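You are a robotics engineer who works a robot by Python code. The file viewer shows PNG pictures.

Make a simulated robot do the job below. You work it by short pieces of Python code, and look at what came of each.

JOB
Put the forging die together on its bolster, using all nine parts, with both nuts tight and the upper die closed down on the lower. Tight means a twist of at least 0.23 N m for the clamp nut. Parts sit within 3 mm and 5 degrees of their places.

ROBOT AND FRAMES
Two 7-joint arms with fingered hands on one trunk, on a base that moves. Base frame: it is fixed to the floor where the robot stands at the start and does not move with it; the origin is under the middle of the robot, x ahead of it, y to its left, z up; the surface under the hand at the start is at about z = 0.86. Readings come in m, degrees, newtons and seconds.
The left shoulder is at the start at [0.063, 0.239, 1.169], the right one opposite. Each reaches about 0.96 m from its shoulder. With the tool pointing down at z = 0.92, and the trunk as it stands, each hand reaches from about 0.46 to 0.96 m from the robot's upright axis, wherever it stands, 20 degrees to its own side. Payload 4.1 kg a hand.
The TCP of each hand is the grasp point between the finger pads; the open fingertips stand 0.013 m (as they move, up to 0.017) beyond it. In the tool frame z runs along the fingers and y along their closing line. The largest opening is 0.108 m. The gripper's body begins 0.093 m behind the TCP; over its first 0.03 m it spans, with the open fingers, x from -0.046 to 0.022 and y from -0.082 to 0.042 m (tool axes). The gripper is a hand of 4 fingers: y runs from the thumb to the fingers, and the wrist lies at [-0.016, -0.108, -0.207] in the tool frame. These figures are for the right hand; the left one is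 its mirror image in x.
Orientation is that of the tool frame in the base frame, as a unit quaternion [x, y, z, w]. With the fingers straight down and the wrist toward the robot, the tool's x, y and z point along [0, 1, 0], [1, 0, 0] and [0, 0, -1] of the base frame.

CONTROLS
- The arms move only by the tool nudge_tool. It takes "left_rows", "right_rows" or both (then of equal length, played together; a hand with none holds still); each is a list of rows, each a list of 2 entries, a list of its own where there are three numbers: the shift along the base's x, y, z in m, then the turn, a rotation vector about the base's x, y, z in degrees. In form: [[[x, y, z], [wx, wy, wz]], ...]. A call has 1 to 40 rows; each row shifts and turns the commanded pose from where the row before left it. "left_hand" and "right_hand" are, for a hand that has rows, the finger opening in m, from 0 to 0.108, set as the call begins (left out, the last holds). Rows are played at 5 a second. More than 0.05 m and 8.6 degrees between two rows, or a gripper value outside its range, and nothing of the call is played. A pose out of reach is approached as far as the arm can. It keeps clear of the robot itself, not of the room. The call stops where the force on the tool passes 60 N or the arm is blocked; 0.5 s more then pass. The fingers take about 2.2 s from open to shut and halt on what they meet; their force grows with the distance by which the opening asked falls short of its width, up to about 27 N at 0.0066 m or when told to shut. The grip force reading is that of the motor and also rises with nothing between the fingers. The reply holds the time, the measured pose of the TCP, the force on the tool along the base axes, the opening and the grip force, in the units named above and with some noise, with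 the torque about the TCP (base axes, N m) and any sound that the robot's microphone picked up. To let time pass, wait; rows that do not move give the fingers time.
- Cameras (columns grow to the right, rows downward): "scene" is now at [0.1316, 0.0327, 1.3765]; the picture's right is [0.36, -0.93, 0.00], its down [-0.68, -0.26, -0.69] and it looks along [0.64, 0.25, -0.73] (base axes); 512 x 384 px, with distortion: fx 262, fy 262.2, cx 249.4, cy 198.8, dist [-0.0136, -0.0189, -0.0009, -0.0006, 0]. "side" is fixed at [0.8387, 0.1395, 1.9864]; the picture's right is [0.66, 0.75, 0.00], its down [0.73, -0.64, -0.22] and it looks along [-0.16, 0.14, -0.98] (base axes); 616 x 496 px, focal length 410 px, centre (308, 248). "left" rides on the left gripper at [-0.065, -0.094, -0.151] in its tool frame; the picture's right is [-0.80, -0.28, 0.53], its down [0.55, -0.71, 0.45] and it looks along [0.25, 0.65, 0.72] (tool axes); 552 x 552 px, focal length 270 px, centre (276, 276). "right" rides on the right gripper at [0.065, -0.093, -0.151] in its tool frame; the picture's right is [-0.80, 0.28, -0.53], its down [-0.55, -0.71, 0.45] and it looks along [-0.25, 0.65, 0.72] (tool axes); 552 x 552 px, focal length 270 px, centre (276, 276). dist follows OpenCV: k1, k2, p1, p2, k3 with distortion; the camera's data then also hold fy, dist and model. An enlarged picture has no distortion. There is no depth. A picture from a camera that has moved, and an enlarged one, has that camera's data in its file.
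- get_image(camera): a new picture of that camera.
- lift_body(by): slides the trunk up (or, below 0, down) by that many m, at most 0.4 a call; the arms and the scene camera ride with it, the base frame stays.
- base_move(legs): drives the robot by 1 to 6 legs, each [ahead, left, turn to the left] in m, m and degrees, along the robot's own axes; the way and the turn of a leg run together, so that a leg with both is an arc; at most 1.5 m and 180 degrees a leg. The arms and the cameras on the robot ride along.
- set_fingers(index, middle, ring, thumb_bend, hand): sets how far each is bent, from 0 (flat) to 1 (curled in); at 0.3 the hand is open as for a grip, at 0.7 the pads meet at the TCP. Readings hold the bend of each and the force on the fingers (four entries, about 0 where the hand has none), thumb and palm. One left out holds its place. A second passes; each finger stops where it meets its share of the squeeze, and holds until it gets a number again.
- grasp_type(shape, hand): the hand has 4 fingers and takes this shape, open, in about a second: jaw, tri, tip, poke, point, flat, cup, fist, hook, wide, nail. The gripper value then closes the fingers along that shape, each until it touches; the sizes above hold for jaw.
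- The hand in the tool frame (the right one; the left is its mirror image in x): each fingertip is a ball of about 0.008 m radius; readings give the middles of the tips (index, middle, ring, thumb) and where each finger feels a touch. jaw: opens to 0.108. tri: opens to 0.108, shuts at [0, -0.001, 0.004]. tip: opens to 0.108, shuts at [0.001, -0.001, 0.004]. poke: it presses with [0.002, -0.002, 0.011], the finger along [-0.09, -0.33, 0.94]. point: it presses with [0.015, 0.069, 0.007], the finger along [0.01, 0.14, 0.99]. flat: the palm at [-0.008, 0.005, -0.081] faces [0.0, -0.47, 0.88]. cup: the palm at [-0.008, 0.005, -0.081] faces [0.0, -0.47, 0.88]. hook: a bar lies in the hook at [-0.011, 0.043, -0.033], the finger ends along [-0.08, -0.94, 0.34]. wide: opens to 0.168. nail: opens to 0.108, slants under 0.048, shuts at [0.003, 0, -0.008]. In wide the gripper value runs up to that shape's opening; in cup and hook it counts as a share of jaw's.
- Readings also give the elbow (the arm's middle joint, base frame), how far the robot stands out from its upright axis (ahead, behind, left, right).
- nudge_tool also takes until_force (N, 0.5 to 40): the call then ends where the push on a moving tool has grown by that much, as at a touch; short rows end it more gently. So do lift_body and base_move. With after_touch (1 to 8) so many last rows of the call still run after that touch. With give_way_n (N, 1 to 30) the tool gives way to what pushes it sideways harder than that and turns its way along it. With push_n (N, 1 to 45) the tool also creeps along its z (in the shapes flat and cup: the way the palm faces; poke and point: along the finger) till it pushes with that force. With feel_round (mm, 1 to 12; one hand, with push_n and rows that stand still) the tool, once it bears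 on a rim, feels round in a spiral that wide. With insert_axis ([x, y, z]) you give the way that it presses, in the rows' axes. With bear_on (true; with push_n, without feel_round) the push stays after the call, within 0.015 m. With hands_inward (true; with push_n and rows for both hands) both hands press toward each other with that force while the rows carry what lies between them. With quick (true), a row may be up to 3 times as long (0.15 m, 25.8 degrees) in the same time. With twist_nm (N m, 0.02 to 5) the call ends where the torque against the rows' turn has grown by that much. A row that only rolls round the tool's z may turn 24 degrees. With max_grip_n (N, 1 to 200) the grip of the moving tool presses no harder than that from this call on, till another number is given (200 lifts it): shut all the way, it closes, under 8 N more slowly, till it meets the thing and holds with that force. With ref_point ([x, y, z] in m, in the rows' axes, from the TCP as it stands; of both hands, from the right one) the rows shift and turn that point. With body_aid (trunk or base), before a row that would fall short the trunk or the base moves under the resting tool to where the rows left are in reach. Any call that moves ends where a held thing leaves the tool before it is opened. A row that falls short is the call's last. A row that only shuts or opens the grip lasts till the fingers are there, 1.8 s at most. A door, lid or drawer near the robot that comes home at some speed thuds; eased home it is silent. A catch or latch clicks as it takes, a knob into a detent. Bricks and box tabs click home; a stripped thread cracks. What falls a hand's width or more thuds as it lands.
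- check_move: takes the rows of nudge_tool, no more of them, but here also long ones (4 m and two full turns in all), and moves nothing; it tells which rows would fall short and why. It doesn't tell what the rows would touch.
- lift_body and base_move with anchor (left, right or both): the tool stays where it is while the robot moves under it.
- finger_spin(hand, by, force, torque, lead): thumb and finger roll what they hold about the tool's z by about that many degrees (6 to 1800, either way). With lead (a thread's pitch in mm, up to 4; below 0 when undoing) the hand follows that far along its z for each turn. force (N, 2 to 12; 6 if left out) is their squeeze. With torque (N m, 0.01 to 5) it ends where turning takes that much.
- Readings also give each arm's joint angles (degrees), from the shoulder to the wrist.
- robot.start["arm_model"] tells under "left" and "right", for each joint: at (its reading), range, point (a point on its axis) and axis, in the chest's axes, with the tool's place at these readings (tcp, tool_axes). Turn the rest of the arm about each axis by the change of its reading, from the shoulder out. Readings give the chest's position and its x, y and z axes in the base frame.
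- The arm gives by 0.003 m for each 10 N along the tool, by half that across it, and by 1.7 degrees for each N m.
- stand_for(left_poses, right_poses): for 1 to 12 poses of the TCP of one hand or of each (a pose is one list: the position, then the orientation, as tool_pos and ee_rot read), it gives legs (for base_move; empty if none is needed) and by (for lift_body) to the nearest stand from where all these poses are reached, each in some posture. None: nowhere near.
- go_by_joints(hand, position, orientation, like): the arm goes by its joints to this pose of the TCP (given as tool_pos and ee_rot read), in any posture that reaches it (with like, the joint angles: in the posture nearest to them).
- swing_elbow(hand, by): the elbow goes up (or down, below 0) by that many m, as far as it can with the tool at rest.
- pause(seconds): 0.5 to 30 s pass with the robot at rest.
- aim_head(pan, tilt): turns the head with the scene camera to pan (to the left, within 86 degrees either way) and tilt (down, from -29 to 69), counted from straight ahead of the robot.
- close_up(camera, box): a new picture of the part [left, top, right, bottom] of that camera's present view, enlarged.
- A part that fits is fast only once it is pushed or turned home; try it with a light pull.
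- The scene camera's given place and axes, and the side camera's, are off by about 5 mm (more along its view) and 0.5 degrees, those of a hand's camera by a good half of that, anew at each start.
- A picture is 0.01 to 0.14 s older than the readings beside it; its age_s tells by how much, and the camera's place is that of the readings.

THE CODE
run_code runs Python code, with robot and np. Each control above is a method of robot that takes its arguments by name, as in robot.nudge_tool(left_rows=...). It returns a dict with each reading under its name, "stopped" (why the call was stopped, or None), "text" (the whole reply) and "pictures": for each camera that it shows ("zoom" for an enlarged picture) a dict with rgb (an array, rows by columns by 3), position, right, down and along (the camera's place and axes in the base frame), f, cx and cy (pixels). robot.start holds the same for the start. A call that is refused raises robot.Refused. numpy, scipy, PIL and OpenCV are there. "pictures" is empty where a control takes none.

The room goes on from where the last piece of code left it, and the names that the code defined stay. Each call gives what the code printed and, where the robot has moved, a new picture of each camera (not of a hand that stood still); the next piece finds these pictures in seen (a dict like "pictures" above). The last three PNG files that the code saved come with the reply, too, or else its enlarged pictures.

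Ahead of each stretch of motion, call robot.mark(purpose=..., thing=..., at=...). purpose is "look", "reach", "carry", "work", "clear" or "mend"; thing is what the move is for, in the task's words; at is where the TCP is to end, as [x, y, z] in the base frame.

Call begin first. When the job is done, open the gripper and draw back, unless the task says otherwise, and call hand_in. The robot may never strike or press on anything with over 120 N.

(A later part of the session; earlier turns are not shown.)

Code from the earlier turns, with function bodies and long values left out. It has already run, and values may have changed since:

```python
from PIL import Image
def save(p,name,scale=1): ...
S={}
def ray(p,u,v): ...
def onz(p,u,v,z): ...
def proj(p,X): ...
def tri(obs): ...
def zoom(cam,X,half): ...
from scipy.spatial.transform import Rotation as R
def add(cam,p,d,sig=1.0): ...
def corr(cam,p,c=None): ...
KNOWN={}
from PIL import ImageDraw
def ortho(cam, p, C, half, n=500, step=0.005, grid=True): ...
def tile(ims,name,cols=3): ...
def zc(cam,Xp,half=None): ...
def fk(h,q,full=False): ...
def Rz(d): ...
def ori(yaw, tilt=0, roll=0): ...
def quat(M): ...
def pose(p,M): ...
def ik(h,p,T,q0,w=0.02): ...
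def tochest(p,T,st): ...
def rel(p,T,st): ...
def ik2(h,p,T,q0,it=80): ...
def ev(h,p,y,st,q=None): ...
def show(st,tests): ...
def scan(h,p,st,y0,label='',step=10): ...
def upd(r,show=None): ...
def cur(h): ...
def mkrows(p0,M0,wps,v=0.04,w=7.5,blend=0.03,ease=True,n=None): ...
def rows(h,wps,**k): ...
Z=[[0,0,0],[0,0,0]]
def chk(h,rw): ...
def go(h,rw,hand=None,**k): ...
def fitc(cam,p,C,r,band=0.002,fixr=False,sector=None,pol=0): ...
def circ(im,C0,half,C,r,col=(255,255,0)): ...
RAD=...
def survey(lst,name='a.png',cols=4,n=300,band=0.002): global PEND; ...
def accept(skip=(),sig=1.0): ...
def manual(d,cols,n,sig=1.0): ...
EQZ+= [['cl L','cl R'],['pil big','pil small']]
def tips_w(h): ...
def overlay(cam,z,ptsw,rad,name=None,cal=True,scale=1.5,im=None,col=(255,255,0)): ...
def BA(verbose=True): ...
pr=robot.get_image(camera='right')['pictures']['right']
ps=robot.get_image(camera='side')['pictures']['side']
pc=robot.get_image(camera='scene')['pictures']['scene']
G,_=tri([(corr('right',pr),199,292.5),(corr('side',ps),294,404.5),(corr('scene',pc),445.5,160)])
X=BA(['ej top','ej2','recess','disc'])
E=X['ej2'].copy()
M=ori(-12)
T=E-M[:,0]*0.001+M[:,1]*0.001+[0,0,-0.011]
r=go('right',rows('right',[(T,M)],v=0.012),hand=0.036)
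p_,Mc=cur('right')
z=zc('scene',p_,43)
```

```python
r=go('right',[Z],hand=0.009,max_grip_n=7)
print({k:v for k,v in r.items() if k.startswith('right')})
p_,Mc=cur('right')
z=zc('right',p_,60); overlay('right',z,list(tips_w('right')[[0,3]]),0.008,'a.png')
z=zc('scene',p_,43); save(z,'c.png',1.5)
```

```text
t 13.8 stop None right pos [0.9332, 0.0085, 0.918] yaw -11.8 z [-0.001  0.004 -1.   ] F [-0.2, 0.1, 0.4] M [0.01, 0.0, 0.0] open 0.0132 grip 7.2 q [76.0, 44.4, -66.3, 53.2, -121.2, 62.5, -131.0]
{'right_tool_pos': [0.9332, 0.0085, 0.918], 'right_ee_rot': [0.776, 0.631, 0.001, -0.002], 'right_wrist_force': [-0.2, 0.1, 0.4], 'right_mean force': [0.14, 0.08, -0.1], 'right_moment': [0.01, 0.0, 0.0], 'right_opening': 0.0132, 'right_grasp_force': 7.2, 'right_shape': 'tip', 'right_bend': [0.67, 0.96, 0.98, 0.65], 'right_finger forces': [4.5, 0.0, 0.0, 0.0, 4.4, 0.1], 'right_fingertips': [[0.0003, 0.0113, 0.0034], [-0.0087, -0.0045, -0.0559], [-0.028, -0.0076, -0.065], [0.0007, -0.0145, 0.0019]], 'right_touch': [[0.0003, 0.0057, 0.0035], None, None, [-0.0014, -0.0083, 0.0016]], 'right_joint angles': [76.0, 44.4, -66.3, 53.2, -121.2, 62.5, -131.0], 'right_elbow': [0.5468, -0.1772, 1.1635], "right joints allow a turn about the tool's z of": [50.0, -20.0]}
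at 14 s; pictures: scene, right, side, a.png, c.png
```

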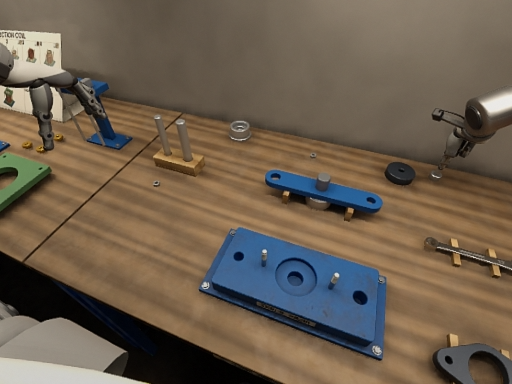

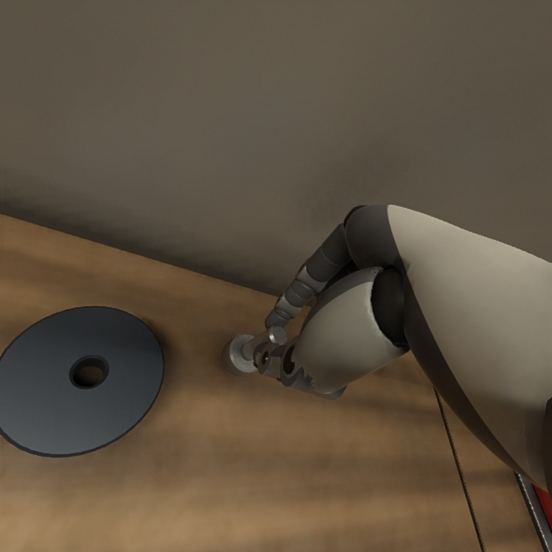

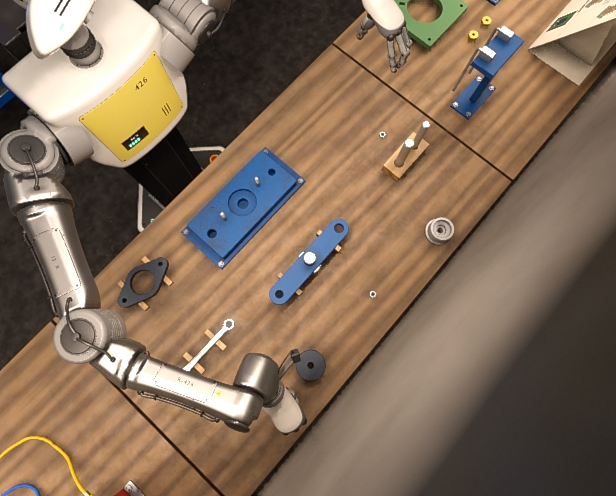

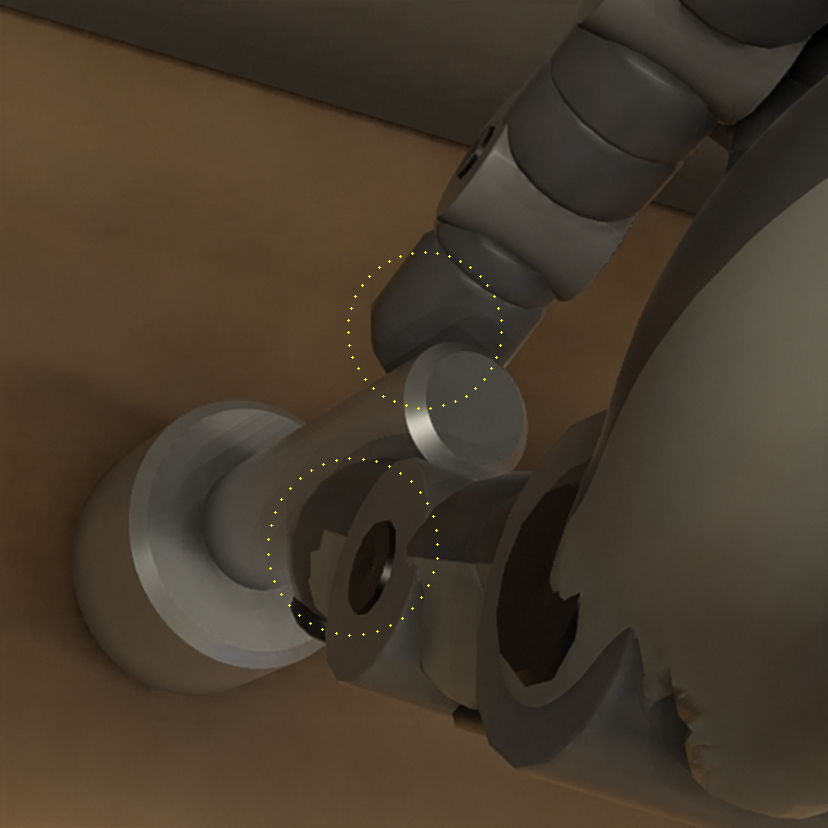

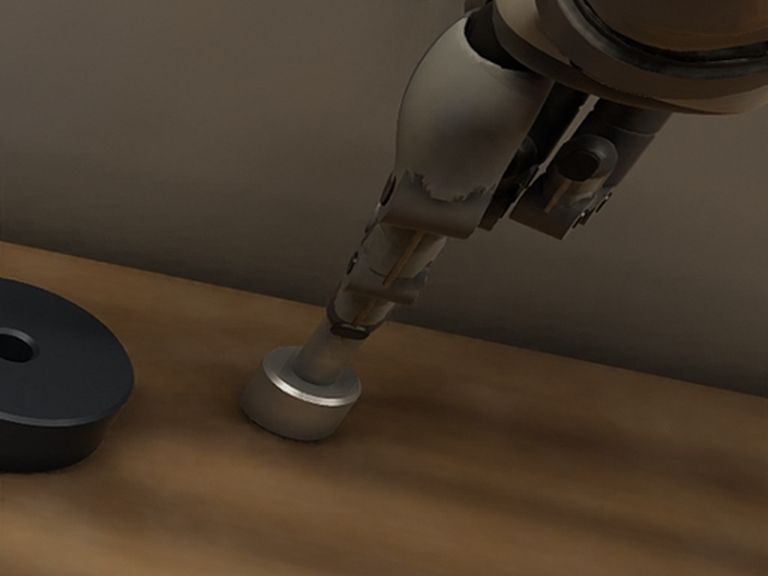

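```python
p_,Mc=cur('right'); Bc=X['recess'].copy(); M=ori(-15)
pin_t=np.array([-0.0005,-0.0013,0])
T=np.r_[Bc[:2],0.972]-M@pin_t
robot.mark(purpose='carry',thing='ejector pin',at=[T[0],T[1],0.932])
rw=rows('right',[(p_+[-0.005,0,0.07],Mc),(np.r_[0.72,0.12,1.05],None),(np.r_[T[:2],1.045],M),(T,M)],blend=0.05,v=0.035)
c=chk('right',rw)
if 'every row' in c['text']:
    r=go('right',rw); print(r['right_finger forces'],r['right_touch'])
    p_,Mc=cur('right')
    z=zc('right',p_-[0,0,0.04],90); save(z,'a.png',1.5); S['t1']=z
    z=zc('scene',p_-[0,0,0.04],43); save(z,'b.png',1.5); S['t2']=z
```

```text
22 rows: every row is in reach
right fingertips at the last pose, as now bent (base frame): [[0.451, 0.245, 0.968], [0.434, 0.24, 1.028], [0.426, 0.223, 1.037], [0.427, 0.251, 0.97]]
t 17.0 stop stopped in row 14 (right hand): the held thing left the tool; the commanded pose is now the measured one right pos [0.6463, 0.1538, 1.0474] yaw -12.5 z [ 0.006  0.002 -1.   ] F [-0.1, -0.7, -0.1] M [0.03, 0.01, 0.01] open 0.0083 grip 0.0 q [90.9, 48.8, -66.7, 110.3, -115.1, 100.3, -84.2]
Traceback (most recent call last):
  File "code30", line 9, in <module>
    r=go('right',rw); print(r['right_finger forces'],r['right_touch'])
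                                                     ~^^^^^^^^^^^^^^^
KeyError: 'right_touch'
at 17 s; pictures: scene, right, side
```

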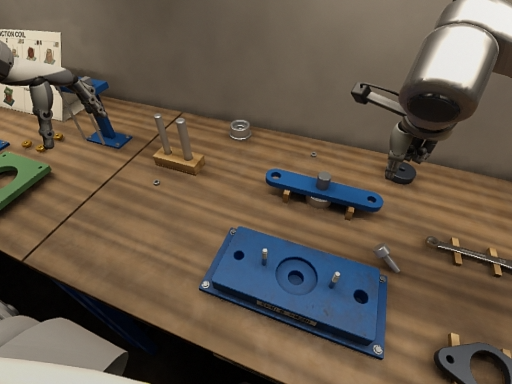

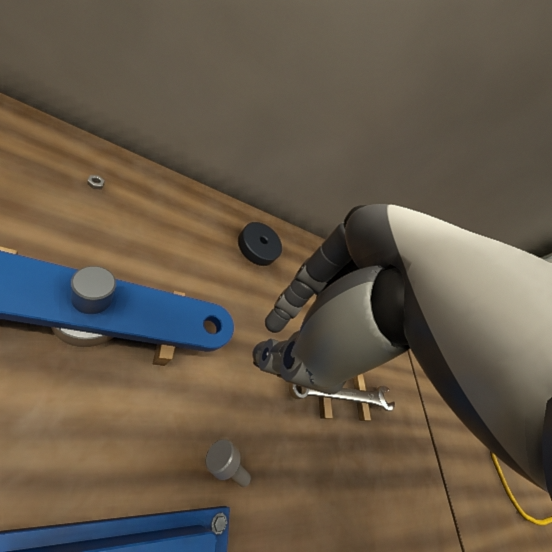

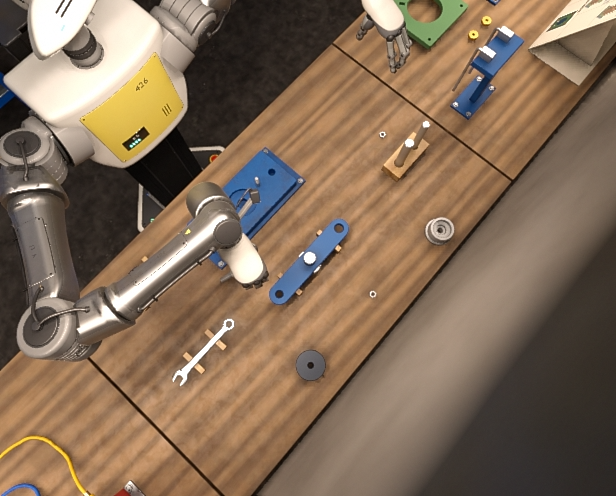

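```python
print(r['text'])
pr=robot.get_image(camera='right')['pictures']['right']; pc=robot.get_image(camera='scene')['pictures']['scene']
S['f_r']=robot.close_up(camera='right',box=[180,415,280,515])['pictures']['zoom']; save(S['f_r'],'a.png',1.5)
S['f_c']=robot.close_up(camera='scene',box=[345,226,431,290])['pictures']['zoom']; save(S['f_c'],'b.png',1.5)
survey([('scene','up L'),('scene','up R'),('right','up R'),('right','up shank'),('right','disc'),('right','nut far')],'c.png',cols=3,n=300)
```

```text
t: 17.0
left_tool_pos: [0.4269, 0.728, 1.0955]
left_ee_rot: [0.662, 0.749, -0.001, -0.001]
left_wrist_force: [0.7, -0.8, 0.5]
left_moment: [0.0, 0.02, 0.01]
left_opening: 0.1074
left_grasp_force: 0.0
left_shape: jaw
left_bend: [0.3, 0.3, 0.3, 0.3]
left_finger forces: [0.1, 0.1, 0.1, 0.1, 0.0, 0.0]
left_fingertips: [[-0.0086, 0.0611, 0.0044], [0.0098, 0.0614, 0.005], [0.0284, 0.0621, 0.0006], [0.007, -0.0611, 0.002]]
left_joint angles: [-18.8, 79.9, 46.7, 133.3, 83.1, -85.4, 31.5]
left_elbow: [0.0241, 0.7851, 1.1303]
right_tool_pos: [0.6463, 0.1538, 1.0474]
right_ee_rot: [0.78, 0.626, 0.003, 0.001]
right_wrist_force: [-0.1, -0.7, -0.1]
right_moment: [0.03, 0.01, 0.01]
right_opening: 0.0083
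right_grasp_force: 0.0
right_shape: tip
right_bend: [0.66, 0.94, 0.95, 0.67]
right_finger forces: [0.1, 0.1, 0.0, 0.1, 0.1, 0.0]
right_fingertips: [[0.001, 0.0121, 0.005], [-0.0101, -0.004, -0.0527], [-0.0276, -0.0063, -0.0595], [-0.0002, -0.0135, 0.0022]]
right_joint angles: [90.9, 48.8, -66.7, 110.3, -115.1, 100.3, -84.2]
right_elbow: [0.5434, -0.1739, 1.2621]
right joints allow a turn about the tool's z of: [300.0, -70.0]
trunk travel left (down, up): [-0.679, 0.261]
robot x, y, heading: [0.068, 0.1695, 7.0]
stands out: [0.621, 0.289, 0.692, 0.46]
chest position: [0.0701, 0.1671, 1.1706]
chest axes: [[0.9925, 0.1222, -0.0041], [-0.1222, 0.9925, 0.0], [0.0041, 0.0005, 1.0]]
head pan, tilt: [21.2, 46.3]
heard: thud
stopped in row 14 (right hand): the held thing left the tool; the commanded pose is now the measured one
0 scene up L d [-0.55 -0.66] r 13.43
1 scene up R d [-1.   -0.31] r 11.11
2 right up R d [0.32 0.5 ] r 11.42
3 right up shank d [ 0.5  -0.17] r 14.33
4 right disc d [-1.39  0.61] r 8.89
5 right nut far d [-0.02 -0.5 ] r 5.14
at 18 s; pictures: a.png, b.png, c.png
```

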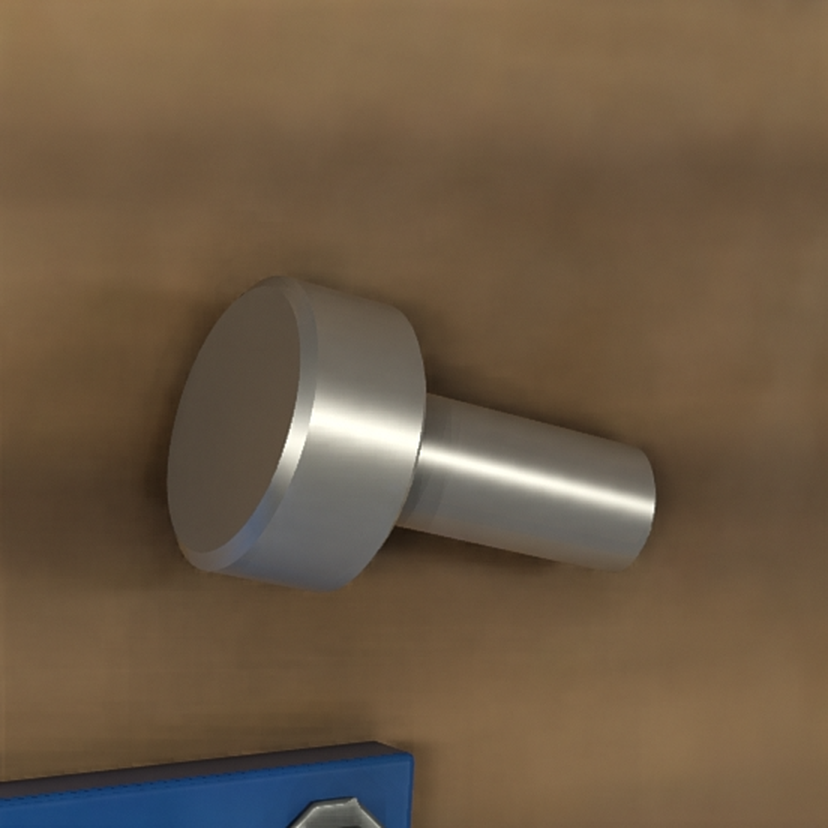

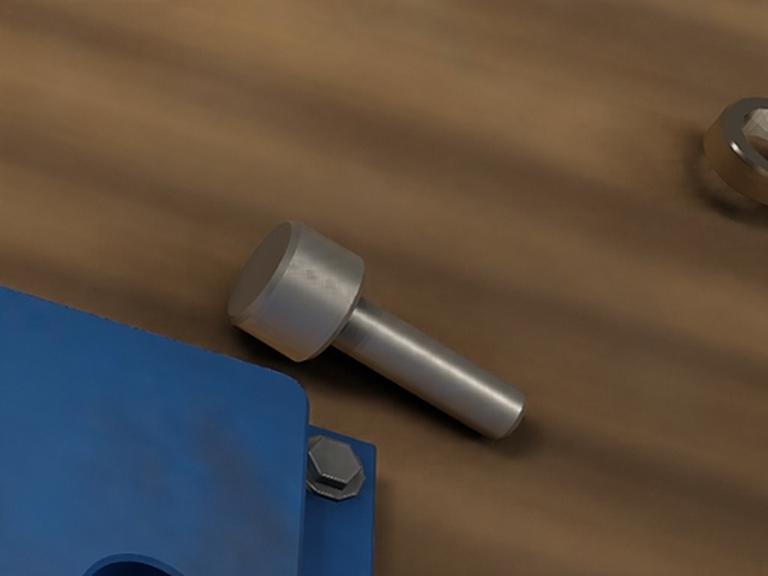

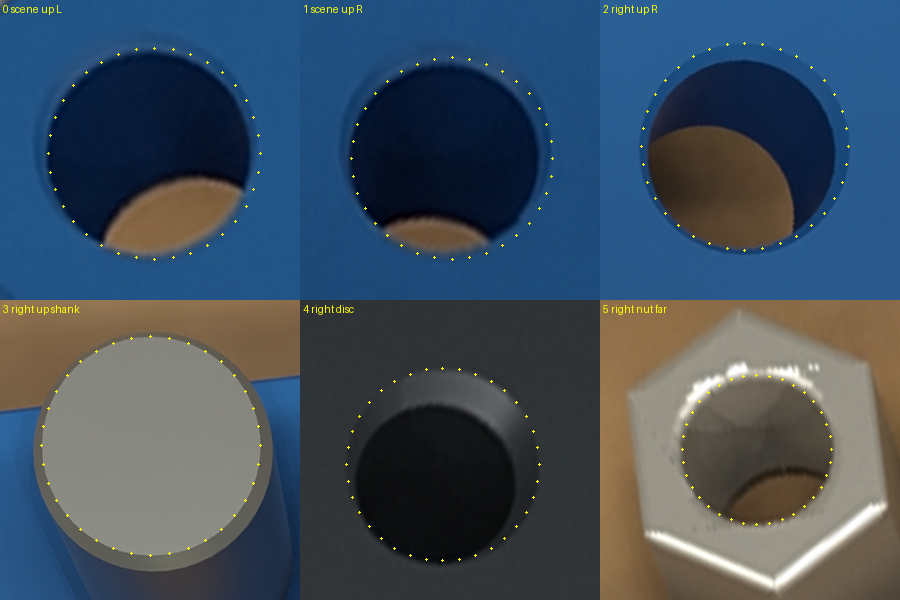

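```python
manual({2:(745,147),3:(151,446),4:(443,465),5:(757,449)},3,300)
S['f_r']=robot.close_up(camera='right',box=[175,420,285,545])['pictures']['zoom']; save(S['f_r'],'a.png',1.5)
S['f_c']=robot.close_up(camera='scene',box=[345,226,431,290])['pictures']['zoom']; save(S['f_c'],'b.png',1.5)
S['f_s']=robot.close_up(camera='side',box=[180,240,283,323])['pictures']['zoom']; save(S['f_s'],'c.png',1.5)
```

```text
at 18 s; pictures: a.png, b.png, c.png
```

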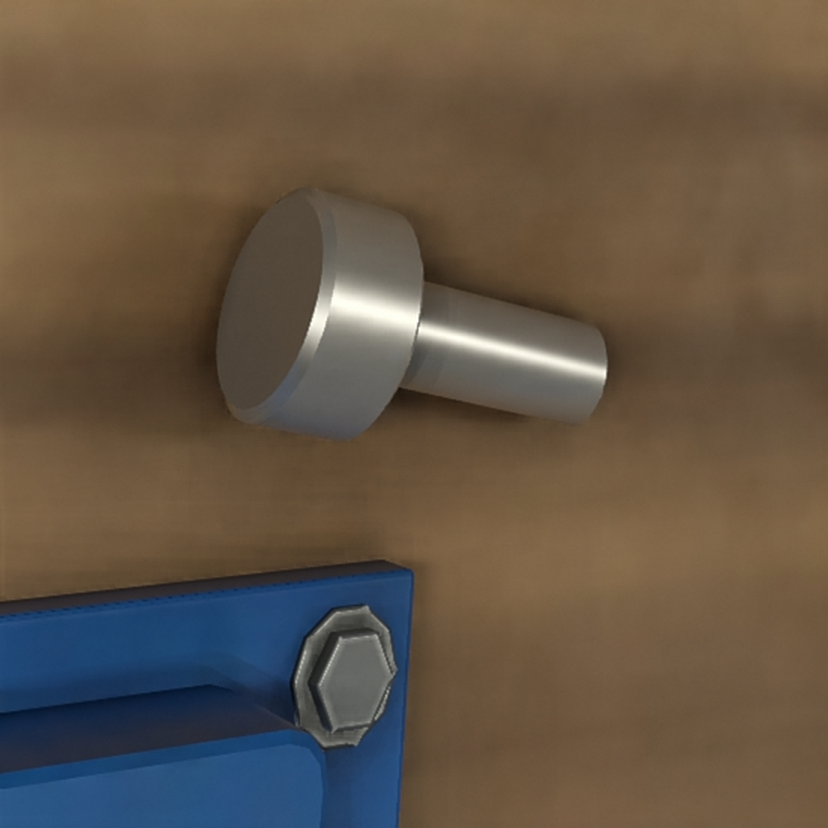

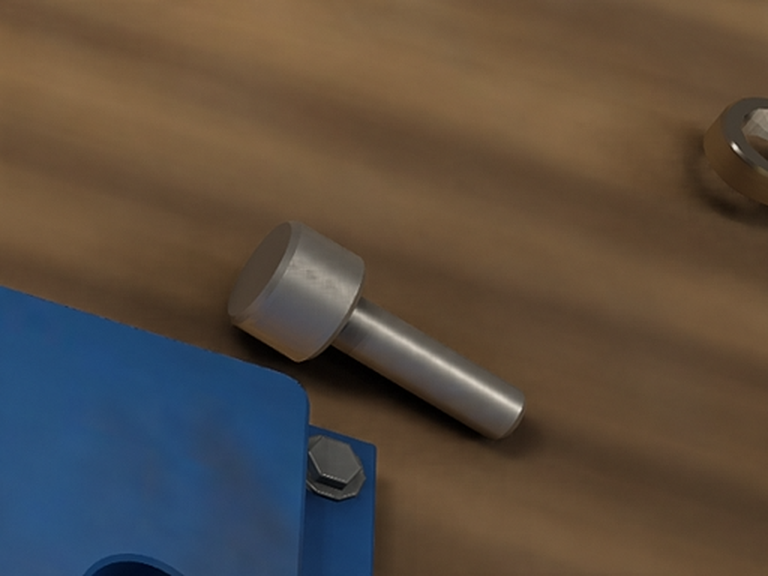

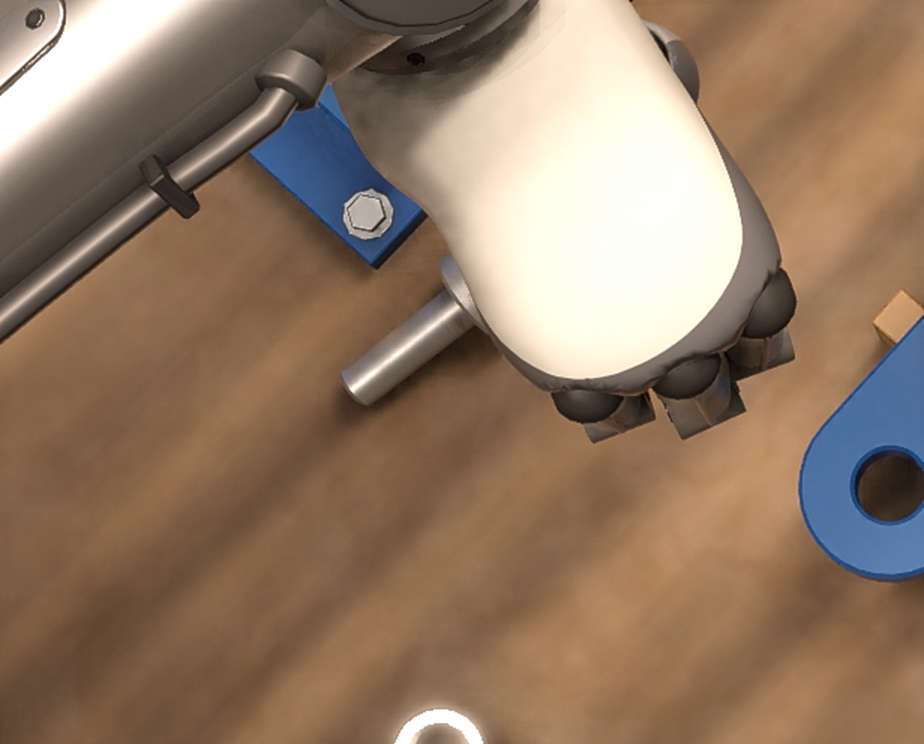

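```python
add('right',S['f_r'],{'bolt br':(355/1.5,682/1.5)},2); add('scene',S['f_c'],{'bolt br':(335/1.5,459/1.5)},2); add('side',S['f_s'],{'bolt br':(367/1.5,212/1.5)},2)
X=BA(['bolt br','recess','disc','nut far'])
qr,qc,qs=corr('right',S['f_r']),corr('scene',S['f_c']),corr('side',S['f_s'])
Hb,e1=tri([(qr,270/1.5,302/1.5),(qc,261/1.5,270/1.5)]); print('head face',Hb,e1)
Se,e2=tri([(qc,511/1.5,414/1.5),(qs,354/1.5,388/1.5),(qr,586/1.5,373/1.5)]); print('stem end',Se,e2)
ax=(Hb-Se)/np.linalg.norm(Hb-Se); print(np.linalg.norm(Hb-Se),ax,np.degrees(np.arctan2(-ax[0],ax[1])),np.degrees(np.arcsin(ax[2])))
def cyl(cam,z,im,A,B_,r,scale=1.5,col=(255,255,0)):
    q=corr(cam,z); d=ImageDraw.Draw(im); a=(B_-A)/np.linalg.norm(B_-A); u=np.cross(a,[0.3,0.1,1.]) if abs(a[2])<.9 else np.cross(a,[1.,0,0]); u/=np.linalg.norm(u); v=np.cross(a,u)
    for C in (A,B_):
        for t in np.linspace(0,6.283,48):
            w=proj(q,C+r*(u*np.cos(t)+v*np.sin(t)))[0]*scale-.5; d.ellipse([w[0]-1,w[1]-1,w[0]+1,w[1]+1],fill=col)
def big(z,scale=1.5): return Image.fromarray(z['rgb']).resize((int(z['rgb'].shape[1]*scale),int(z['rgb'].shape[0]*scale)),Image.LANCZOS)
ims=[]
for cam,z in [('right',S['f_r']),('scene',S['f_c'])]:
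    im=big(z); cyl(cam,z,im,Hb-ax*0.0013,Hb-ax*0.0167,0.014); cyl(cam,z,im,Hb-ax*0.018,Se+ax*0.0013,0.007,col=(255,0,0)); ims.append(im)
tile(ims,'a.png',2)
```

```text
scene [1.  5.1 4.8] [-0.38 -0.34  0.25]
side [-4.7  0.8  2.1] [0.11 0.18 0.02]
left [-1.4 -1.  -1. ] [ 0.02 -0.09 -0.03]
right [-1.6 -1.4  2.6] [0.65 0.5  0.32]
bolt br [0.528  0.0935 0.8811] [1.1 1.2 2.2]
disc [0.8904 0.1013 0.8893] [1.4 1.2 2.3]
nut far [0.8639 0.35   0.8732] [1.5 1.1 2.3]
recess [0.4398 0.2467 0.9083] [1.2 1.1 2.2]
rms 0.39 []
head face [0.5708 0.1181 0.8821] [0.2, 0.2]
stem end [0.566  0.0566 0.8723] [0.1, 0.5, 0.5]
0.06245372357437232 [0.077  0.9845 0.1577] -4.470093367973678 9.074061398278737
at 18 s; pictures: a.png
```

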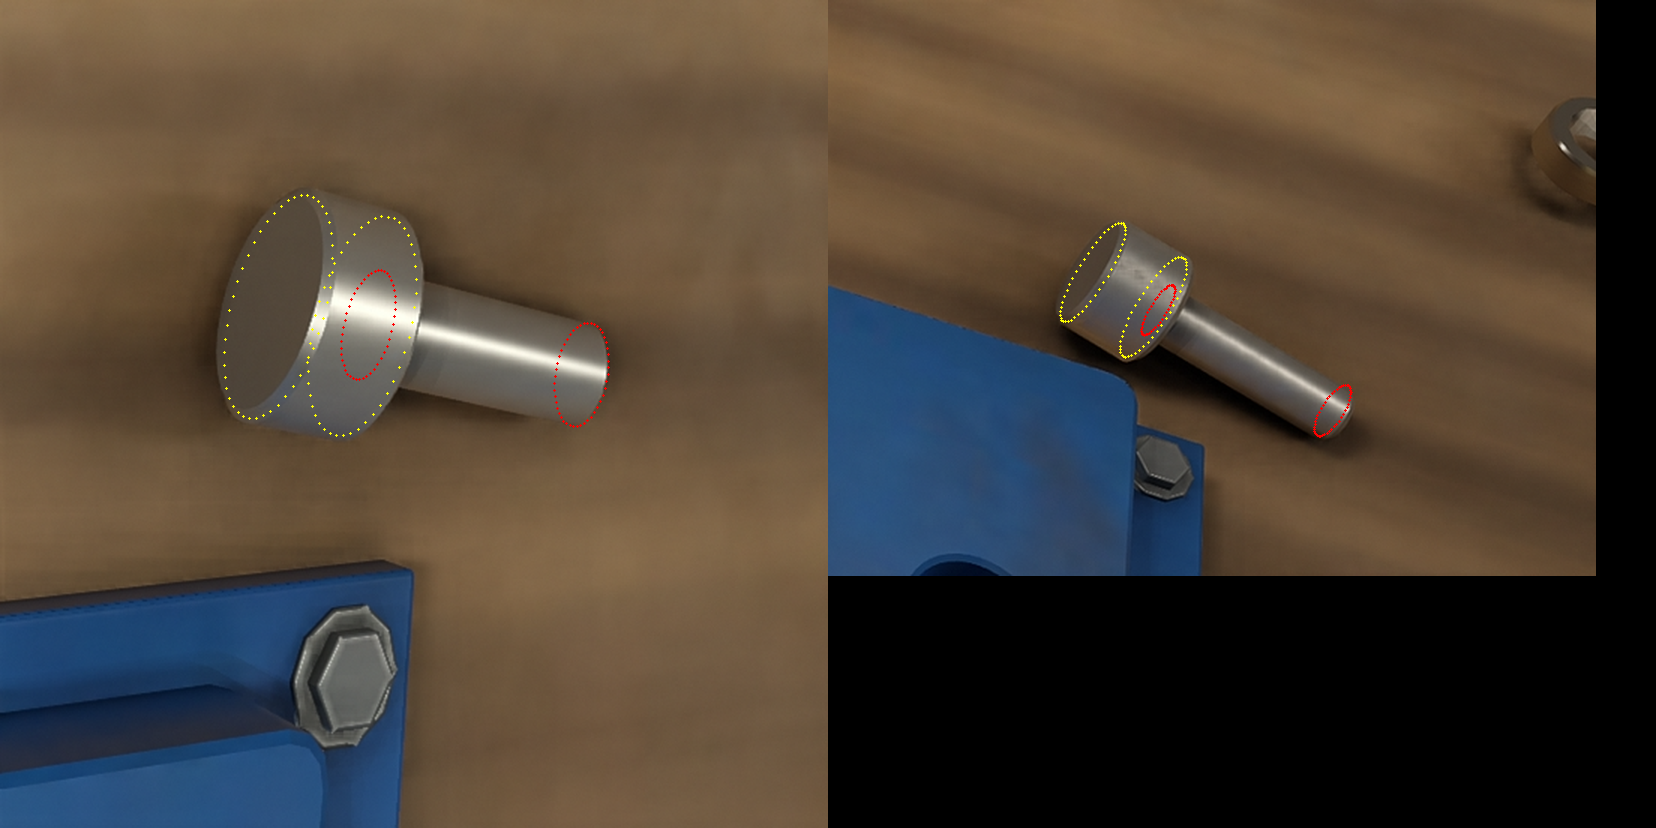

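```python
yawp=-4.5; ZT=0.8655
Gp=Se+ax*0.014; print(Gp)
M1=ori(yawp,0,45); pin_t=np.array([0.0003,-0.0013,0.003])
T1=Gp-M1@pin_t
rwA=rows('right',[(T1+[0,-0.01,0.07],ori(yawp,0,40)),(T1+[0,0,0.022],M1)],v=0.035)
# pivot path
hdir=np.array([ax[0],ax[1],0]); hdir/=np.linalg.norm(hdir); kax=np.cross([0,0,1.],hdir)  # turning about kax lowers the head end
def pivot(Hb,ax,T,M,deg,n):
    out=[]; Hb=Hb.copy(); a=ax.copy(); T=T.copy(); M=M.copy()
    for i in range(n*10):
        dn=np.array([0,0,-1.])-a*(-a[2]); 
        dn=dn/np.linalg.norm(dn) if np.linalg.norm(dn)>1e-3 else dn
        c=[Hb-a*0.0167+dn*0.0145,Hb-a*0.0013+dn*0.0145,Hb+dn*0.013]; c=min(c,key=lambda v:v[2])
        Rm=R.from_rotvec(kax*np.radians(deg/n/10)).as_matrix()
        Hb=c+Rm@(Hb-c); T=c+Rm@(T-c); a=Rm@a; M=Rm@M
        if i%10==9: out.append((T.copy(),M.copy()))
    return out,Hb,a
pv,H2,a2=pivot(Hb,ax,T1,M1,95,19); print(H2,a2,pv[-1][0],pv[-1][1][:,2])
rwB=mkrows(T1+[0,0,0.022],M1,[(T1,M1)],v=0.02); rwC=mkrows(T1,M1,pv,blend=0.001)
chk('right',rwA+rwB+rwC);
```

```text
[0.5671 0.0704 0.8745]
[0.5721 0.1342 0.866 ] [ 0.0055  0.0708 -0.9975] [0.5733 0.1327 0.9164] [-0.0593 -0.7637 -0.6428]
28 rows: every row is in reach
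right fingertips at the last pose, as now bent (base frame): [[0.584, 0.128, 0.913], [0.57, 0.166, 0.957], [0.567, 0.161, 0.977], [0.559, 0.131, 0.915]]
at 18 s; pictures: scene, side
```

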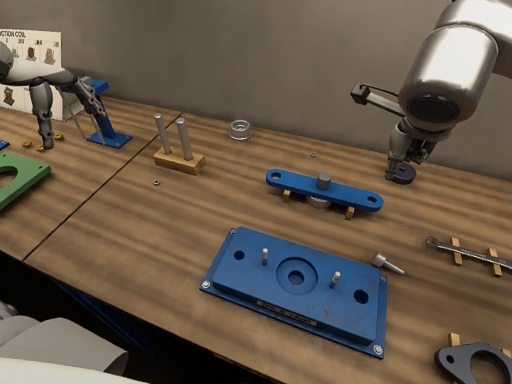

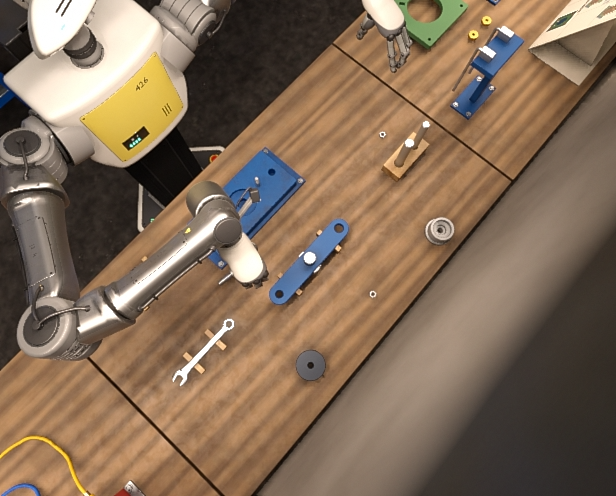

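```python
robot.mark(purpose='mend',thing='ejector pin',at=T1.tolist())
r=go('right',rwA,hand=0.026); print(r['right_fingertips'])
p_,Mc=cur('right'); print(p_-T1)
z=zc('right',p_-[0,0,0.012],70); im=overlay('right',z,list(tips_w('right')[[0,3]]),0.007); cyl('right',z,im,Hb-ax*0.018,Se+ax*0.0013,0.007,col=(255,0,0)); cyl('right',z,im,Hb-ax*0.0013,Hb-ax*0.0167,0.0145); im.save('a.png')
z=zc('scene',p_,43); im=overlay('scene',z,list(tips_w('right')[[0,3]]),0.007); im.save('b.png')
z=zc('side',p_,52); im=overlay('side',z,list(tips_w('right')[[0,3]]),0.007); im.save('c.png')
```

```text
t 19.9 stop None right pos [0.5667, 0.0671, 0.9002] yaw -4.4 z [ 0.056  0.704 -0.708] F [-0.2, 0.2, 0.0] M [-0.04, -0.02, -0.03] open 0.0236 grip 0.0 q [41.5, 79.3, -56.3, 136.3, -151.1, 41.0, -62.1]
[[0.0004, 0.0199, 0.0049], [-0.0085, -0.0036, -0.0514], [-0.0276, -0.0063, -0.0595], [-0.001, -0.0201, 0.0027]]
[-0.0015 -0.0008  0.0238]
at 20 s; pictures: scene, right, side, a.png, b.png, c.png
```

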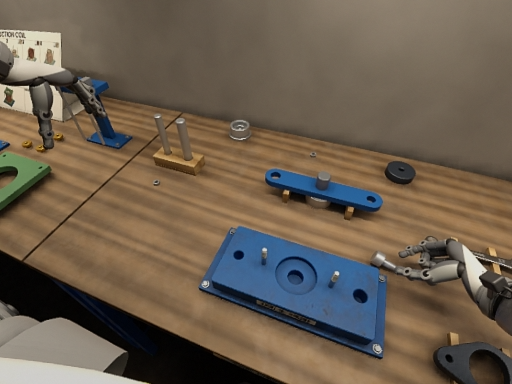

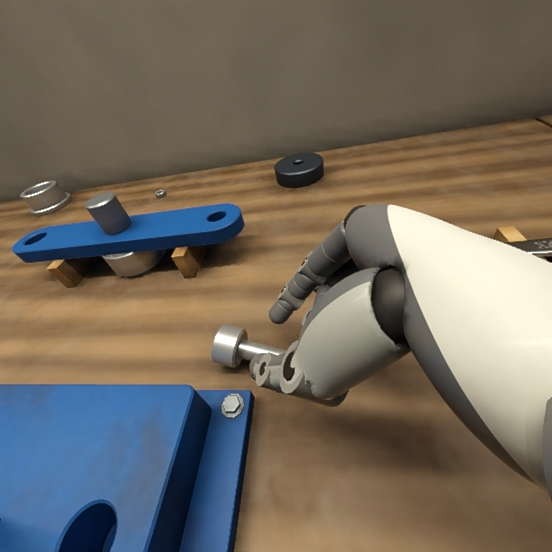

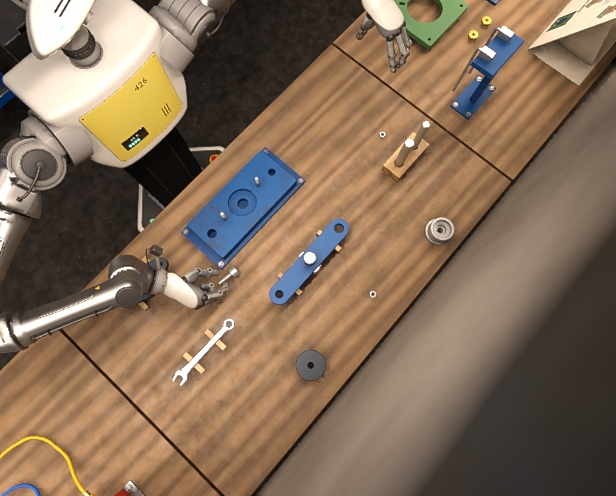

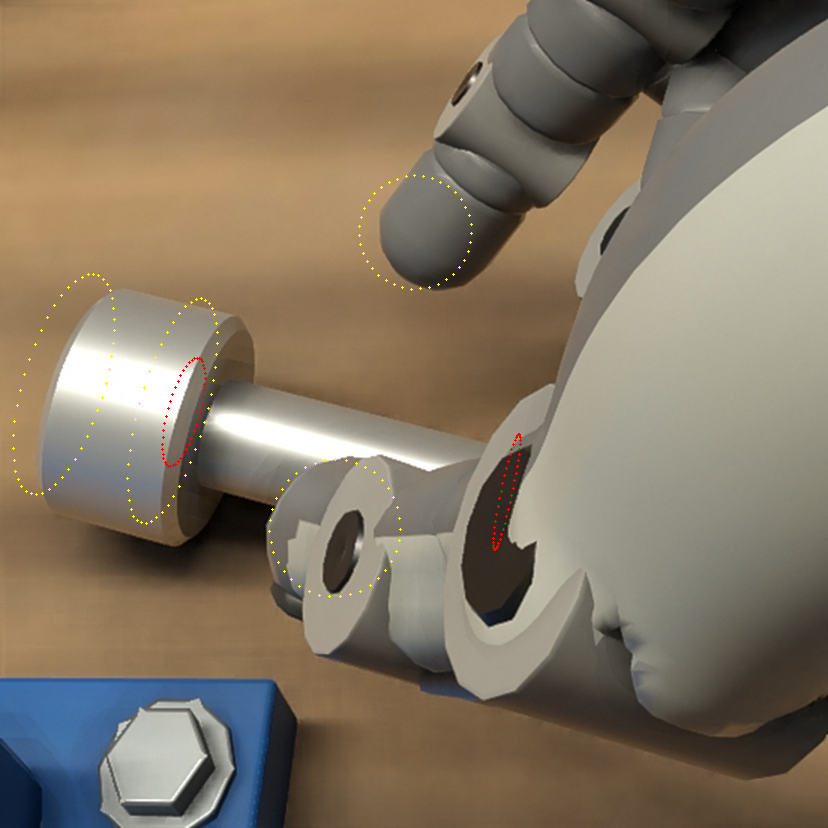

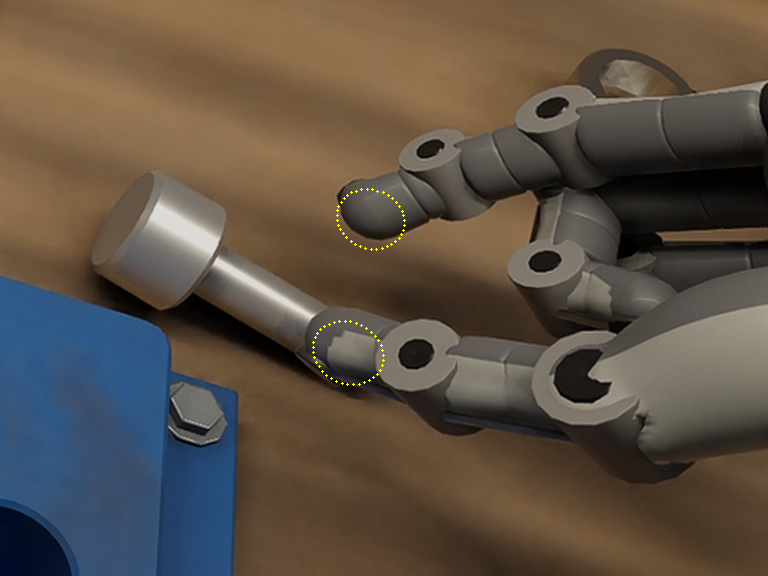

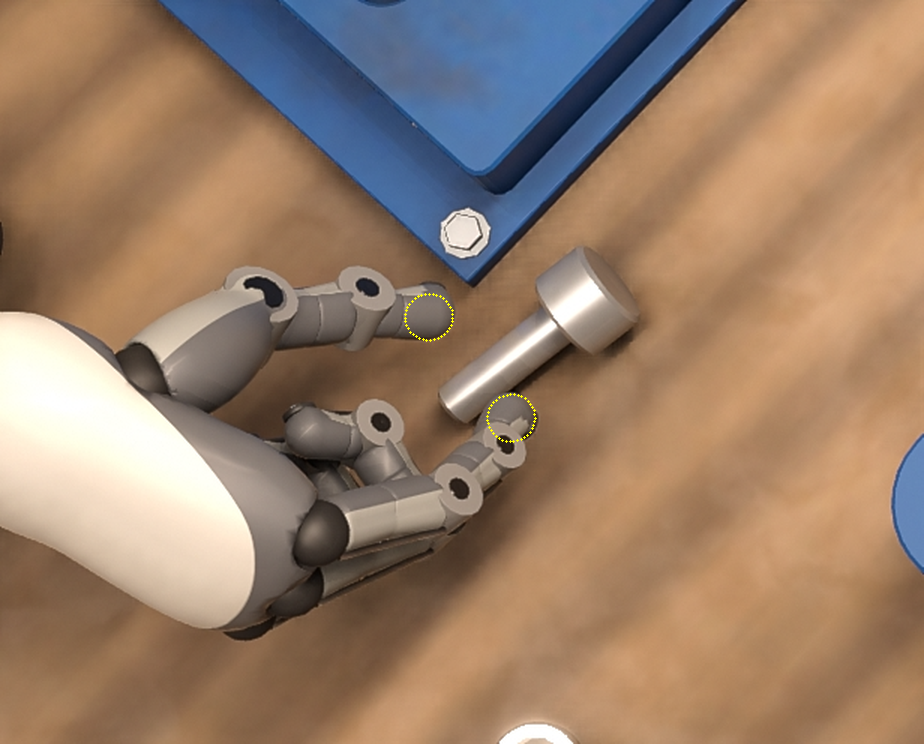

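```python
tw=tips_w('right')
zr=zc('right',p_-[0,0,0.012],70); zs=zc('side',p_,52); zcn=zc('scene',p_,43)
add('right',zr,{'bolt br':(158/1.5,752/1.5),'ri2':(437/1.5,233/1.5),'rt2':(335/1.5,530/1.5)},2)
add('side',zs,{'ri2':(512/1.5,417/1.5),'rt2':(428/1.5,316/1.5),'bolt br':(464/1.5,230/1.5)},1.5)
add('scene',zcn,{'ri2':(372/1.5,210/1.5),'rt2':(342/1.5,345/1.5)},2)
KNOWN['ri2']=(tw[0],0.0012); KNOWN['rt2']=(tw[3],0.0012)
RAD['bolt br']=0.0075
survey([('right',k) for k in ['up R','up L','up shank','disc','bolt br','die']],'a.png',cols=3,n=300)
z=zc('right',X['hole R']+[0.005,0,0],60); save(z,'b.png',1.5); S['hr']=z
ortho('right',z,X['hole R'],0.02,400).save('c.png')
```

```text
0 right up R d [-2.   -2.13] r 11.51
1 right up L d [2.27 0.33] r 13.85
2 right up shank d [ 2.05 -1.99] r 14.39
3 right disc d [2.33 1.96] r 8.61
4 right bolt br d [-0.6  -1.93] r 7.51
5 right die d [-1.93 -0.68] r 30.28
at 20 s; pictures: a.png, b.png, c.png
```

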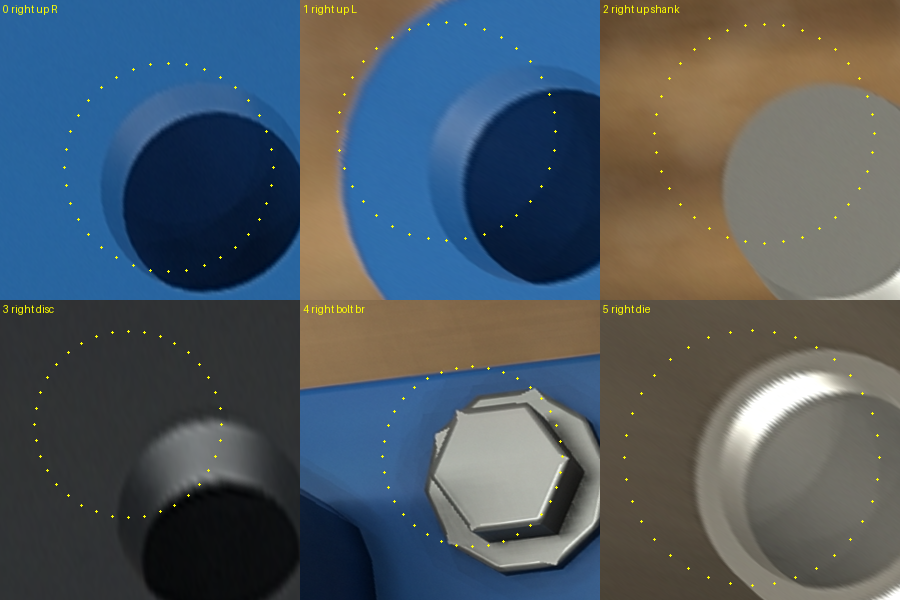

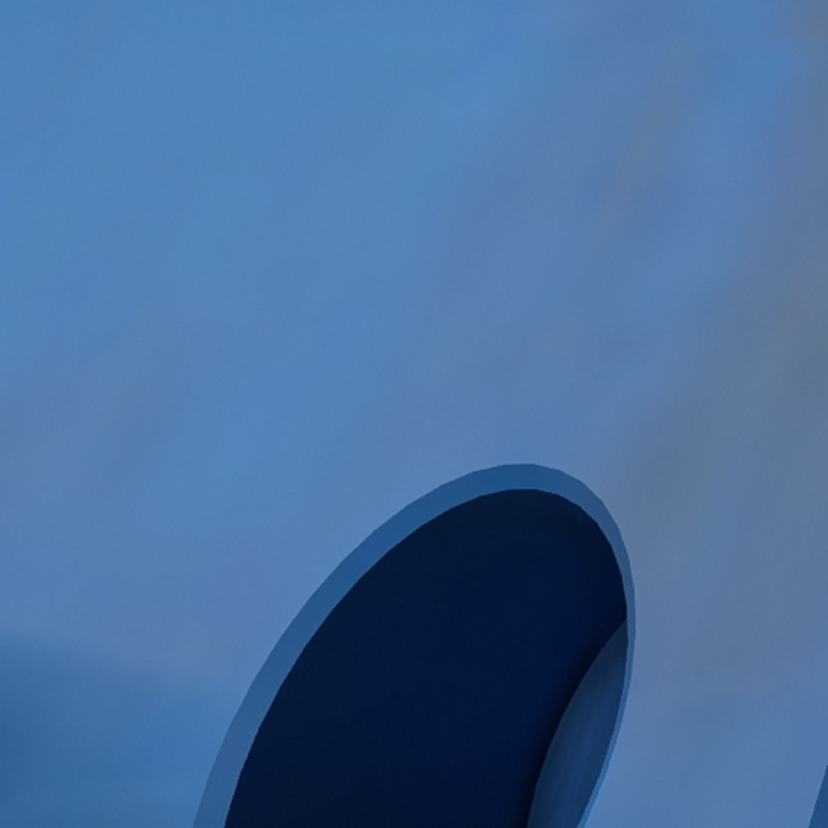

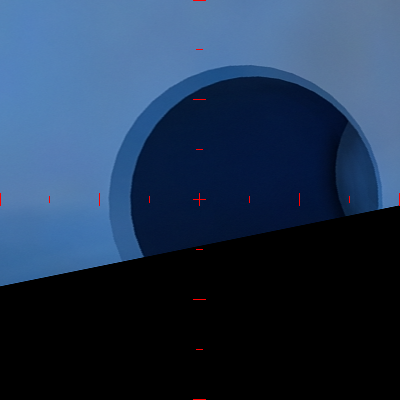

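```python
manual({0:(205,186),1:(539,175),2:(833,194),3:(213,511),4:(498,466),5:(823,477)},3,300,1.5)
C=X['hole R']+np.array([(199.5-202.5)/10000,(199.5-245.5)/10000,0]); add('right',S['hr'],{'hole R':tuple(proj(corr('right',S['hr']),C)[0])},2.5)
add('right',S['f_r'],{'Hb':(270/1.5,302/1.5),'Se':(586/1.5,373/1.5)},3); add('scene',S['f_c'],{'Hb':(261/1.5,270/1.5),'Se':(511/1.5,414/1.5)},2); add('side',S['f_s'],{'Se':(354/1.5,388/1.5)},2)
X=BA()
Hb,Se=X['Hb'],X['Se']; ax=(Hb-Se)/np.linalg.norm(Hb-Se)
im=overlay('right',zr,list(tw[[0,3]]),0.007); cyl('right',zr,im,Hb-ax*0.018,Se+ax*0.0013,0.007,col=(255,0,0)); cyl('right',zr,im,Hb-ax*0.0013,Hb-ax*0.0167,0.0145); im.save('a.png')
im=overlay('side',zs,list(tw[[0,3]]),0.007); cyl('side',zs,im,Hb-ax*0.018,Se+ax*0.0013,0.007,col=(255,0,0)); cyl('side',zs,im,Hb-ax*0.0013,Hb-ax*0.0167,0.0145); im.save('b.png')
```

```text
scene [1.6 6.9 6.4] [-0.44 -0.35  0.25]
side [-3.5  2.3  2.9] [0.09 0.13 0.03]
left [-0.3  0.1  1.5] [-0.06 -0.05 -0.03]
right [-2.  -1.   5.6] [0.55 0.36 0.26]
Hb [0.5711 0.117  0.8781] [0.9 0.9 1.7]
Se [0.5665 0.0554 0.8681] [0.8 0.9 1.5]
blk a [0.5994 0.7575 0.8942] [1.3 1.5 1.7]
blk b [0.6168 0.619  0.8946] [1.2 1.2 1.6]
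blk b0 [0.6153 0.6201 0.8624] [1.2 1.3 1.7]
blk c [0.6738 0.6269 0.8956] [1.2 1.3 1.6]
bolt bl [0.4885 0.417  0.877 ] [1.  0.9 0.8]
bolt br [0.5285 0.0925 0.877 ] [0.7 0.6 0.8]
bolt fl [0.3517 0.4005 0.877 ] [1.  0.9 0.8]
bolt fr [0.3918 0.0761 0.877 ] [1.  0.9 0.8]
cl L [ 0.424  -0.0312  0.8879] [0.8 0.8 1. ]
cl R [ 0.4402 -0.1618  0.888 ] [0.8 0.9 1. ]
die [0.8596 0.6103 0.9008] [1.1 0.8 1. ]
disc [0.892  0.1004 0.8846] [0.8 0.7 0.9]
ej top [ 0.9325 -0.0521  0.9241] [0.8 0.8 1. ]
ej2 [0.9347 0.0074 0.9241] [0.9 0.7 1. ]
hole L [0.4255 0.3651 0.9042] [0.9 0.7 0.8]
hole R [0.4548 0.1273 0.9041] [0.7 0.6 0.8]
nut far [0.8653 0.35   0.8685] [1.  0.7 0.9]
nut near [0.5381 0.6977 0.8685] [1.1 1.  0.9]
pil big [0.6406 0.6572 1.0186] [1.1 0.8 0.9]
pil small [0.6321 0.7266 1.0186] [1.2 0.9 0.9]
recess [0.4401 0.2462 0.9041] [0.8 0.6 0.8]
ri [ 0.9526 -0.0488  0.9609] [1.  0.9 1.2]
ri2 [0.5876 0.0688 0.8962] [0.7 0.6 0.8]
rm [ 0.9498 -0.0673  0.9601] [1.  1.  1.2]
rt [ 0.897  -0.0463  0.9625] [0.8 0.9 1.4]
rt2 [0.5467 0.0708 0.8977] [0.7 0.6 0.8]
stud L [0.4323 0.3117 0.9531] [0.8 0.7 0.8]
stud R [0.4481 0.1808 0.9531] [0.8 0.6 0.8]
up L [0.6729 0.3954 0.9122] [0.8 0.6 0.7]
up R [0.7022 0.1579 0.9121] [0.7 0.6 0.7]
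up shank [0.6874 0.2764 0.949 ] [0.8 0.6 0.7]
rms 0.44 [('side', 'rt2', array([ 1. , -2.7]))]
at 20 s; pictures: a.png, b.png
```

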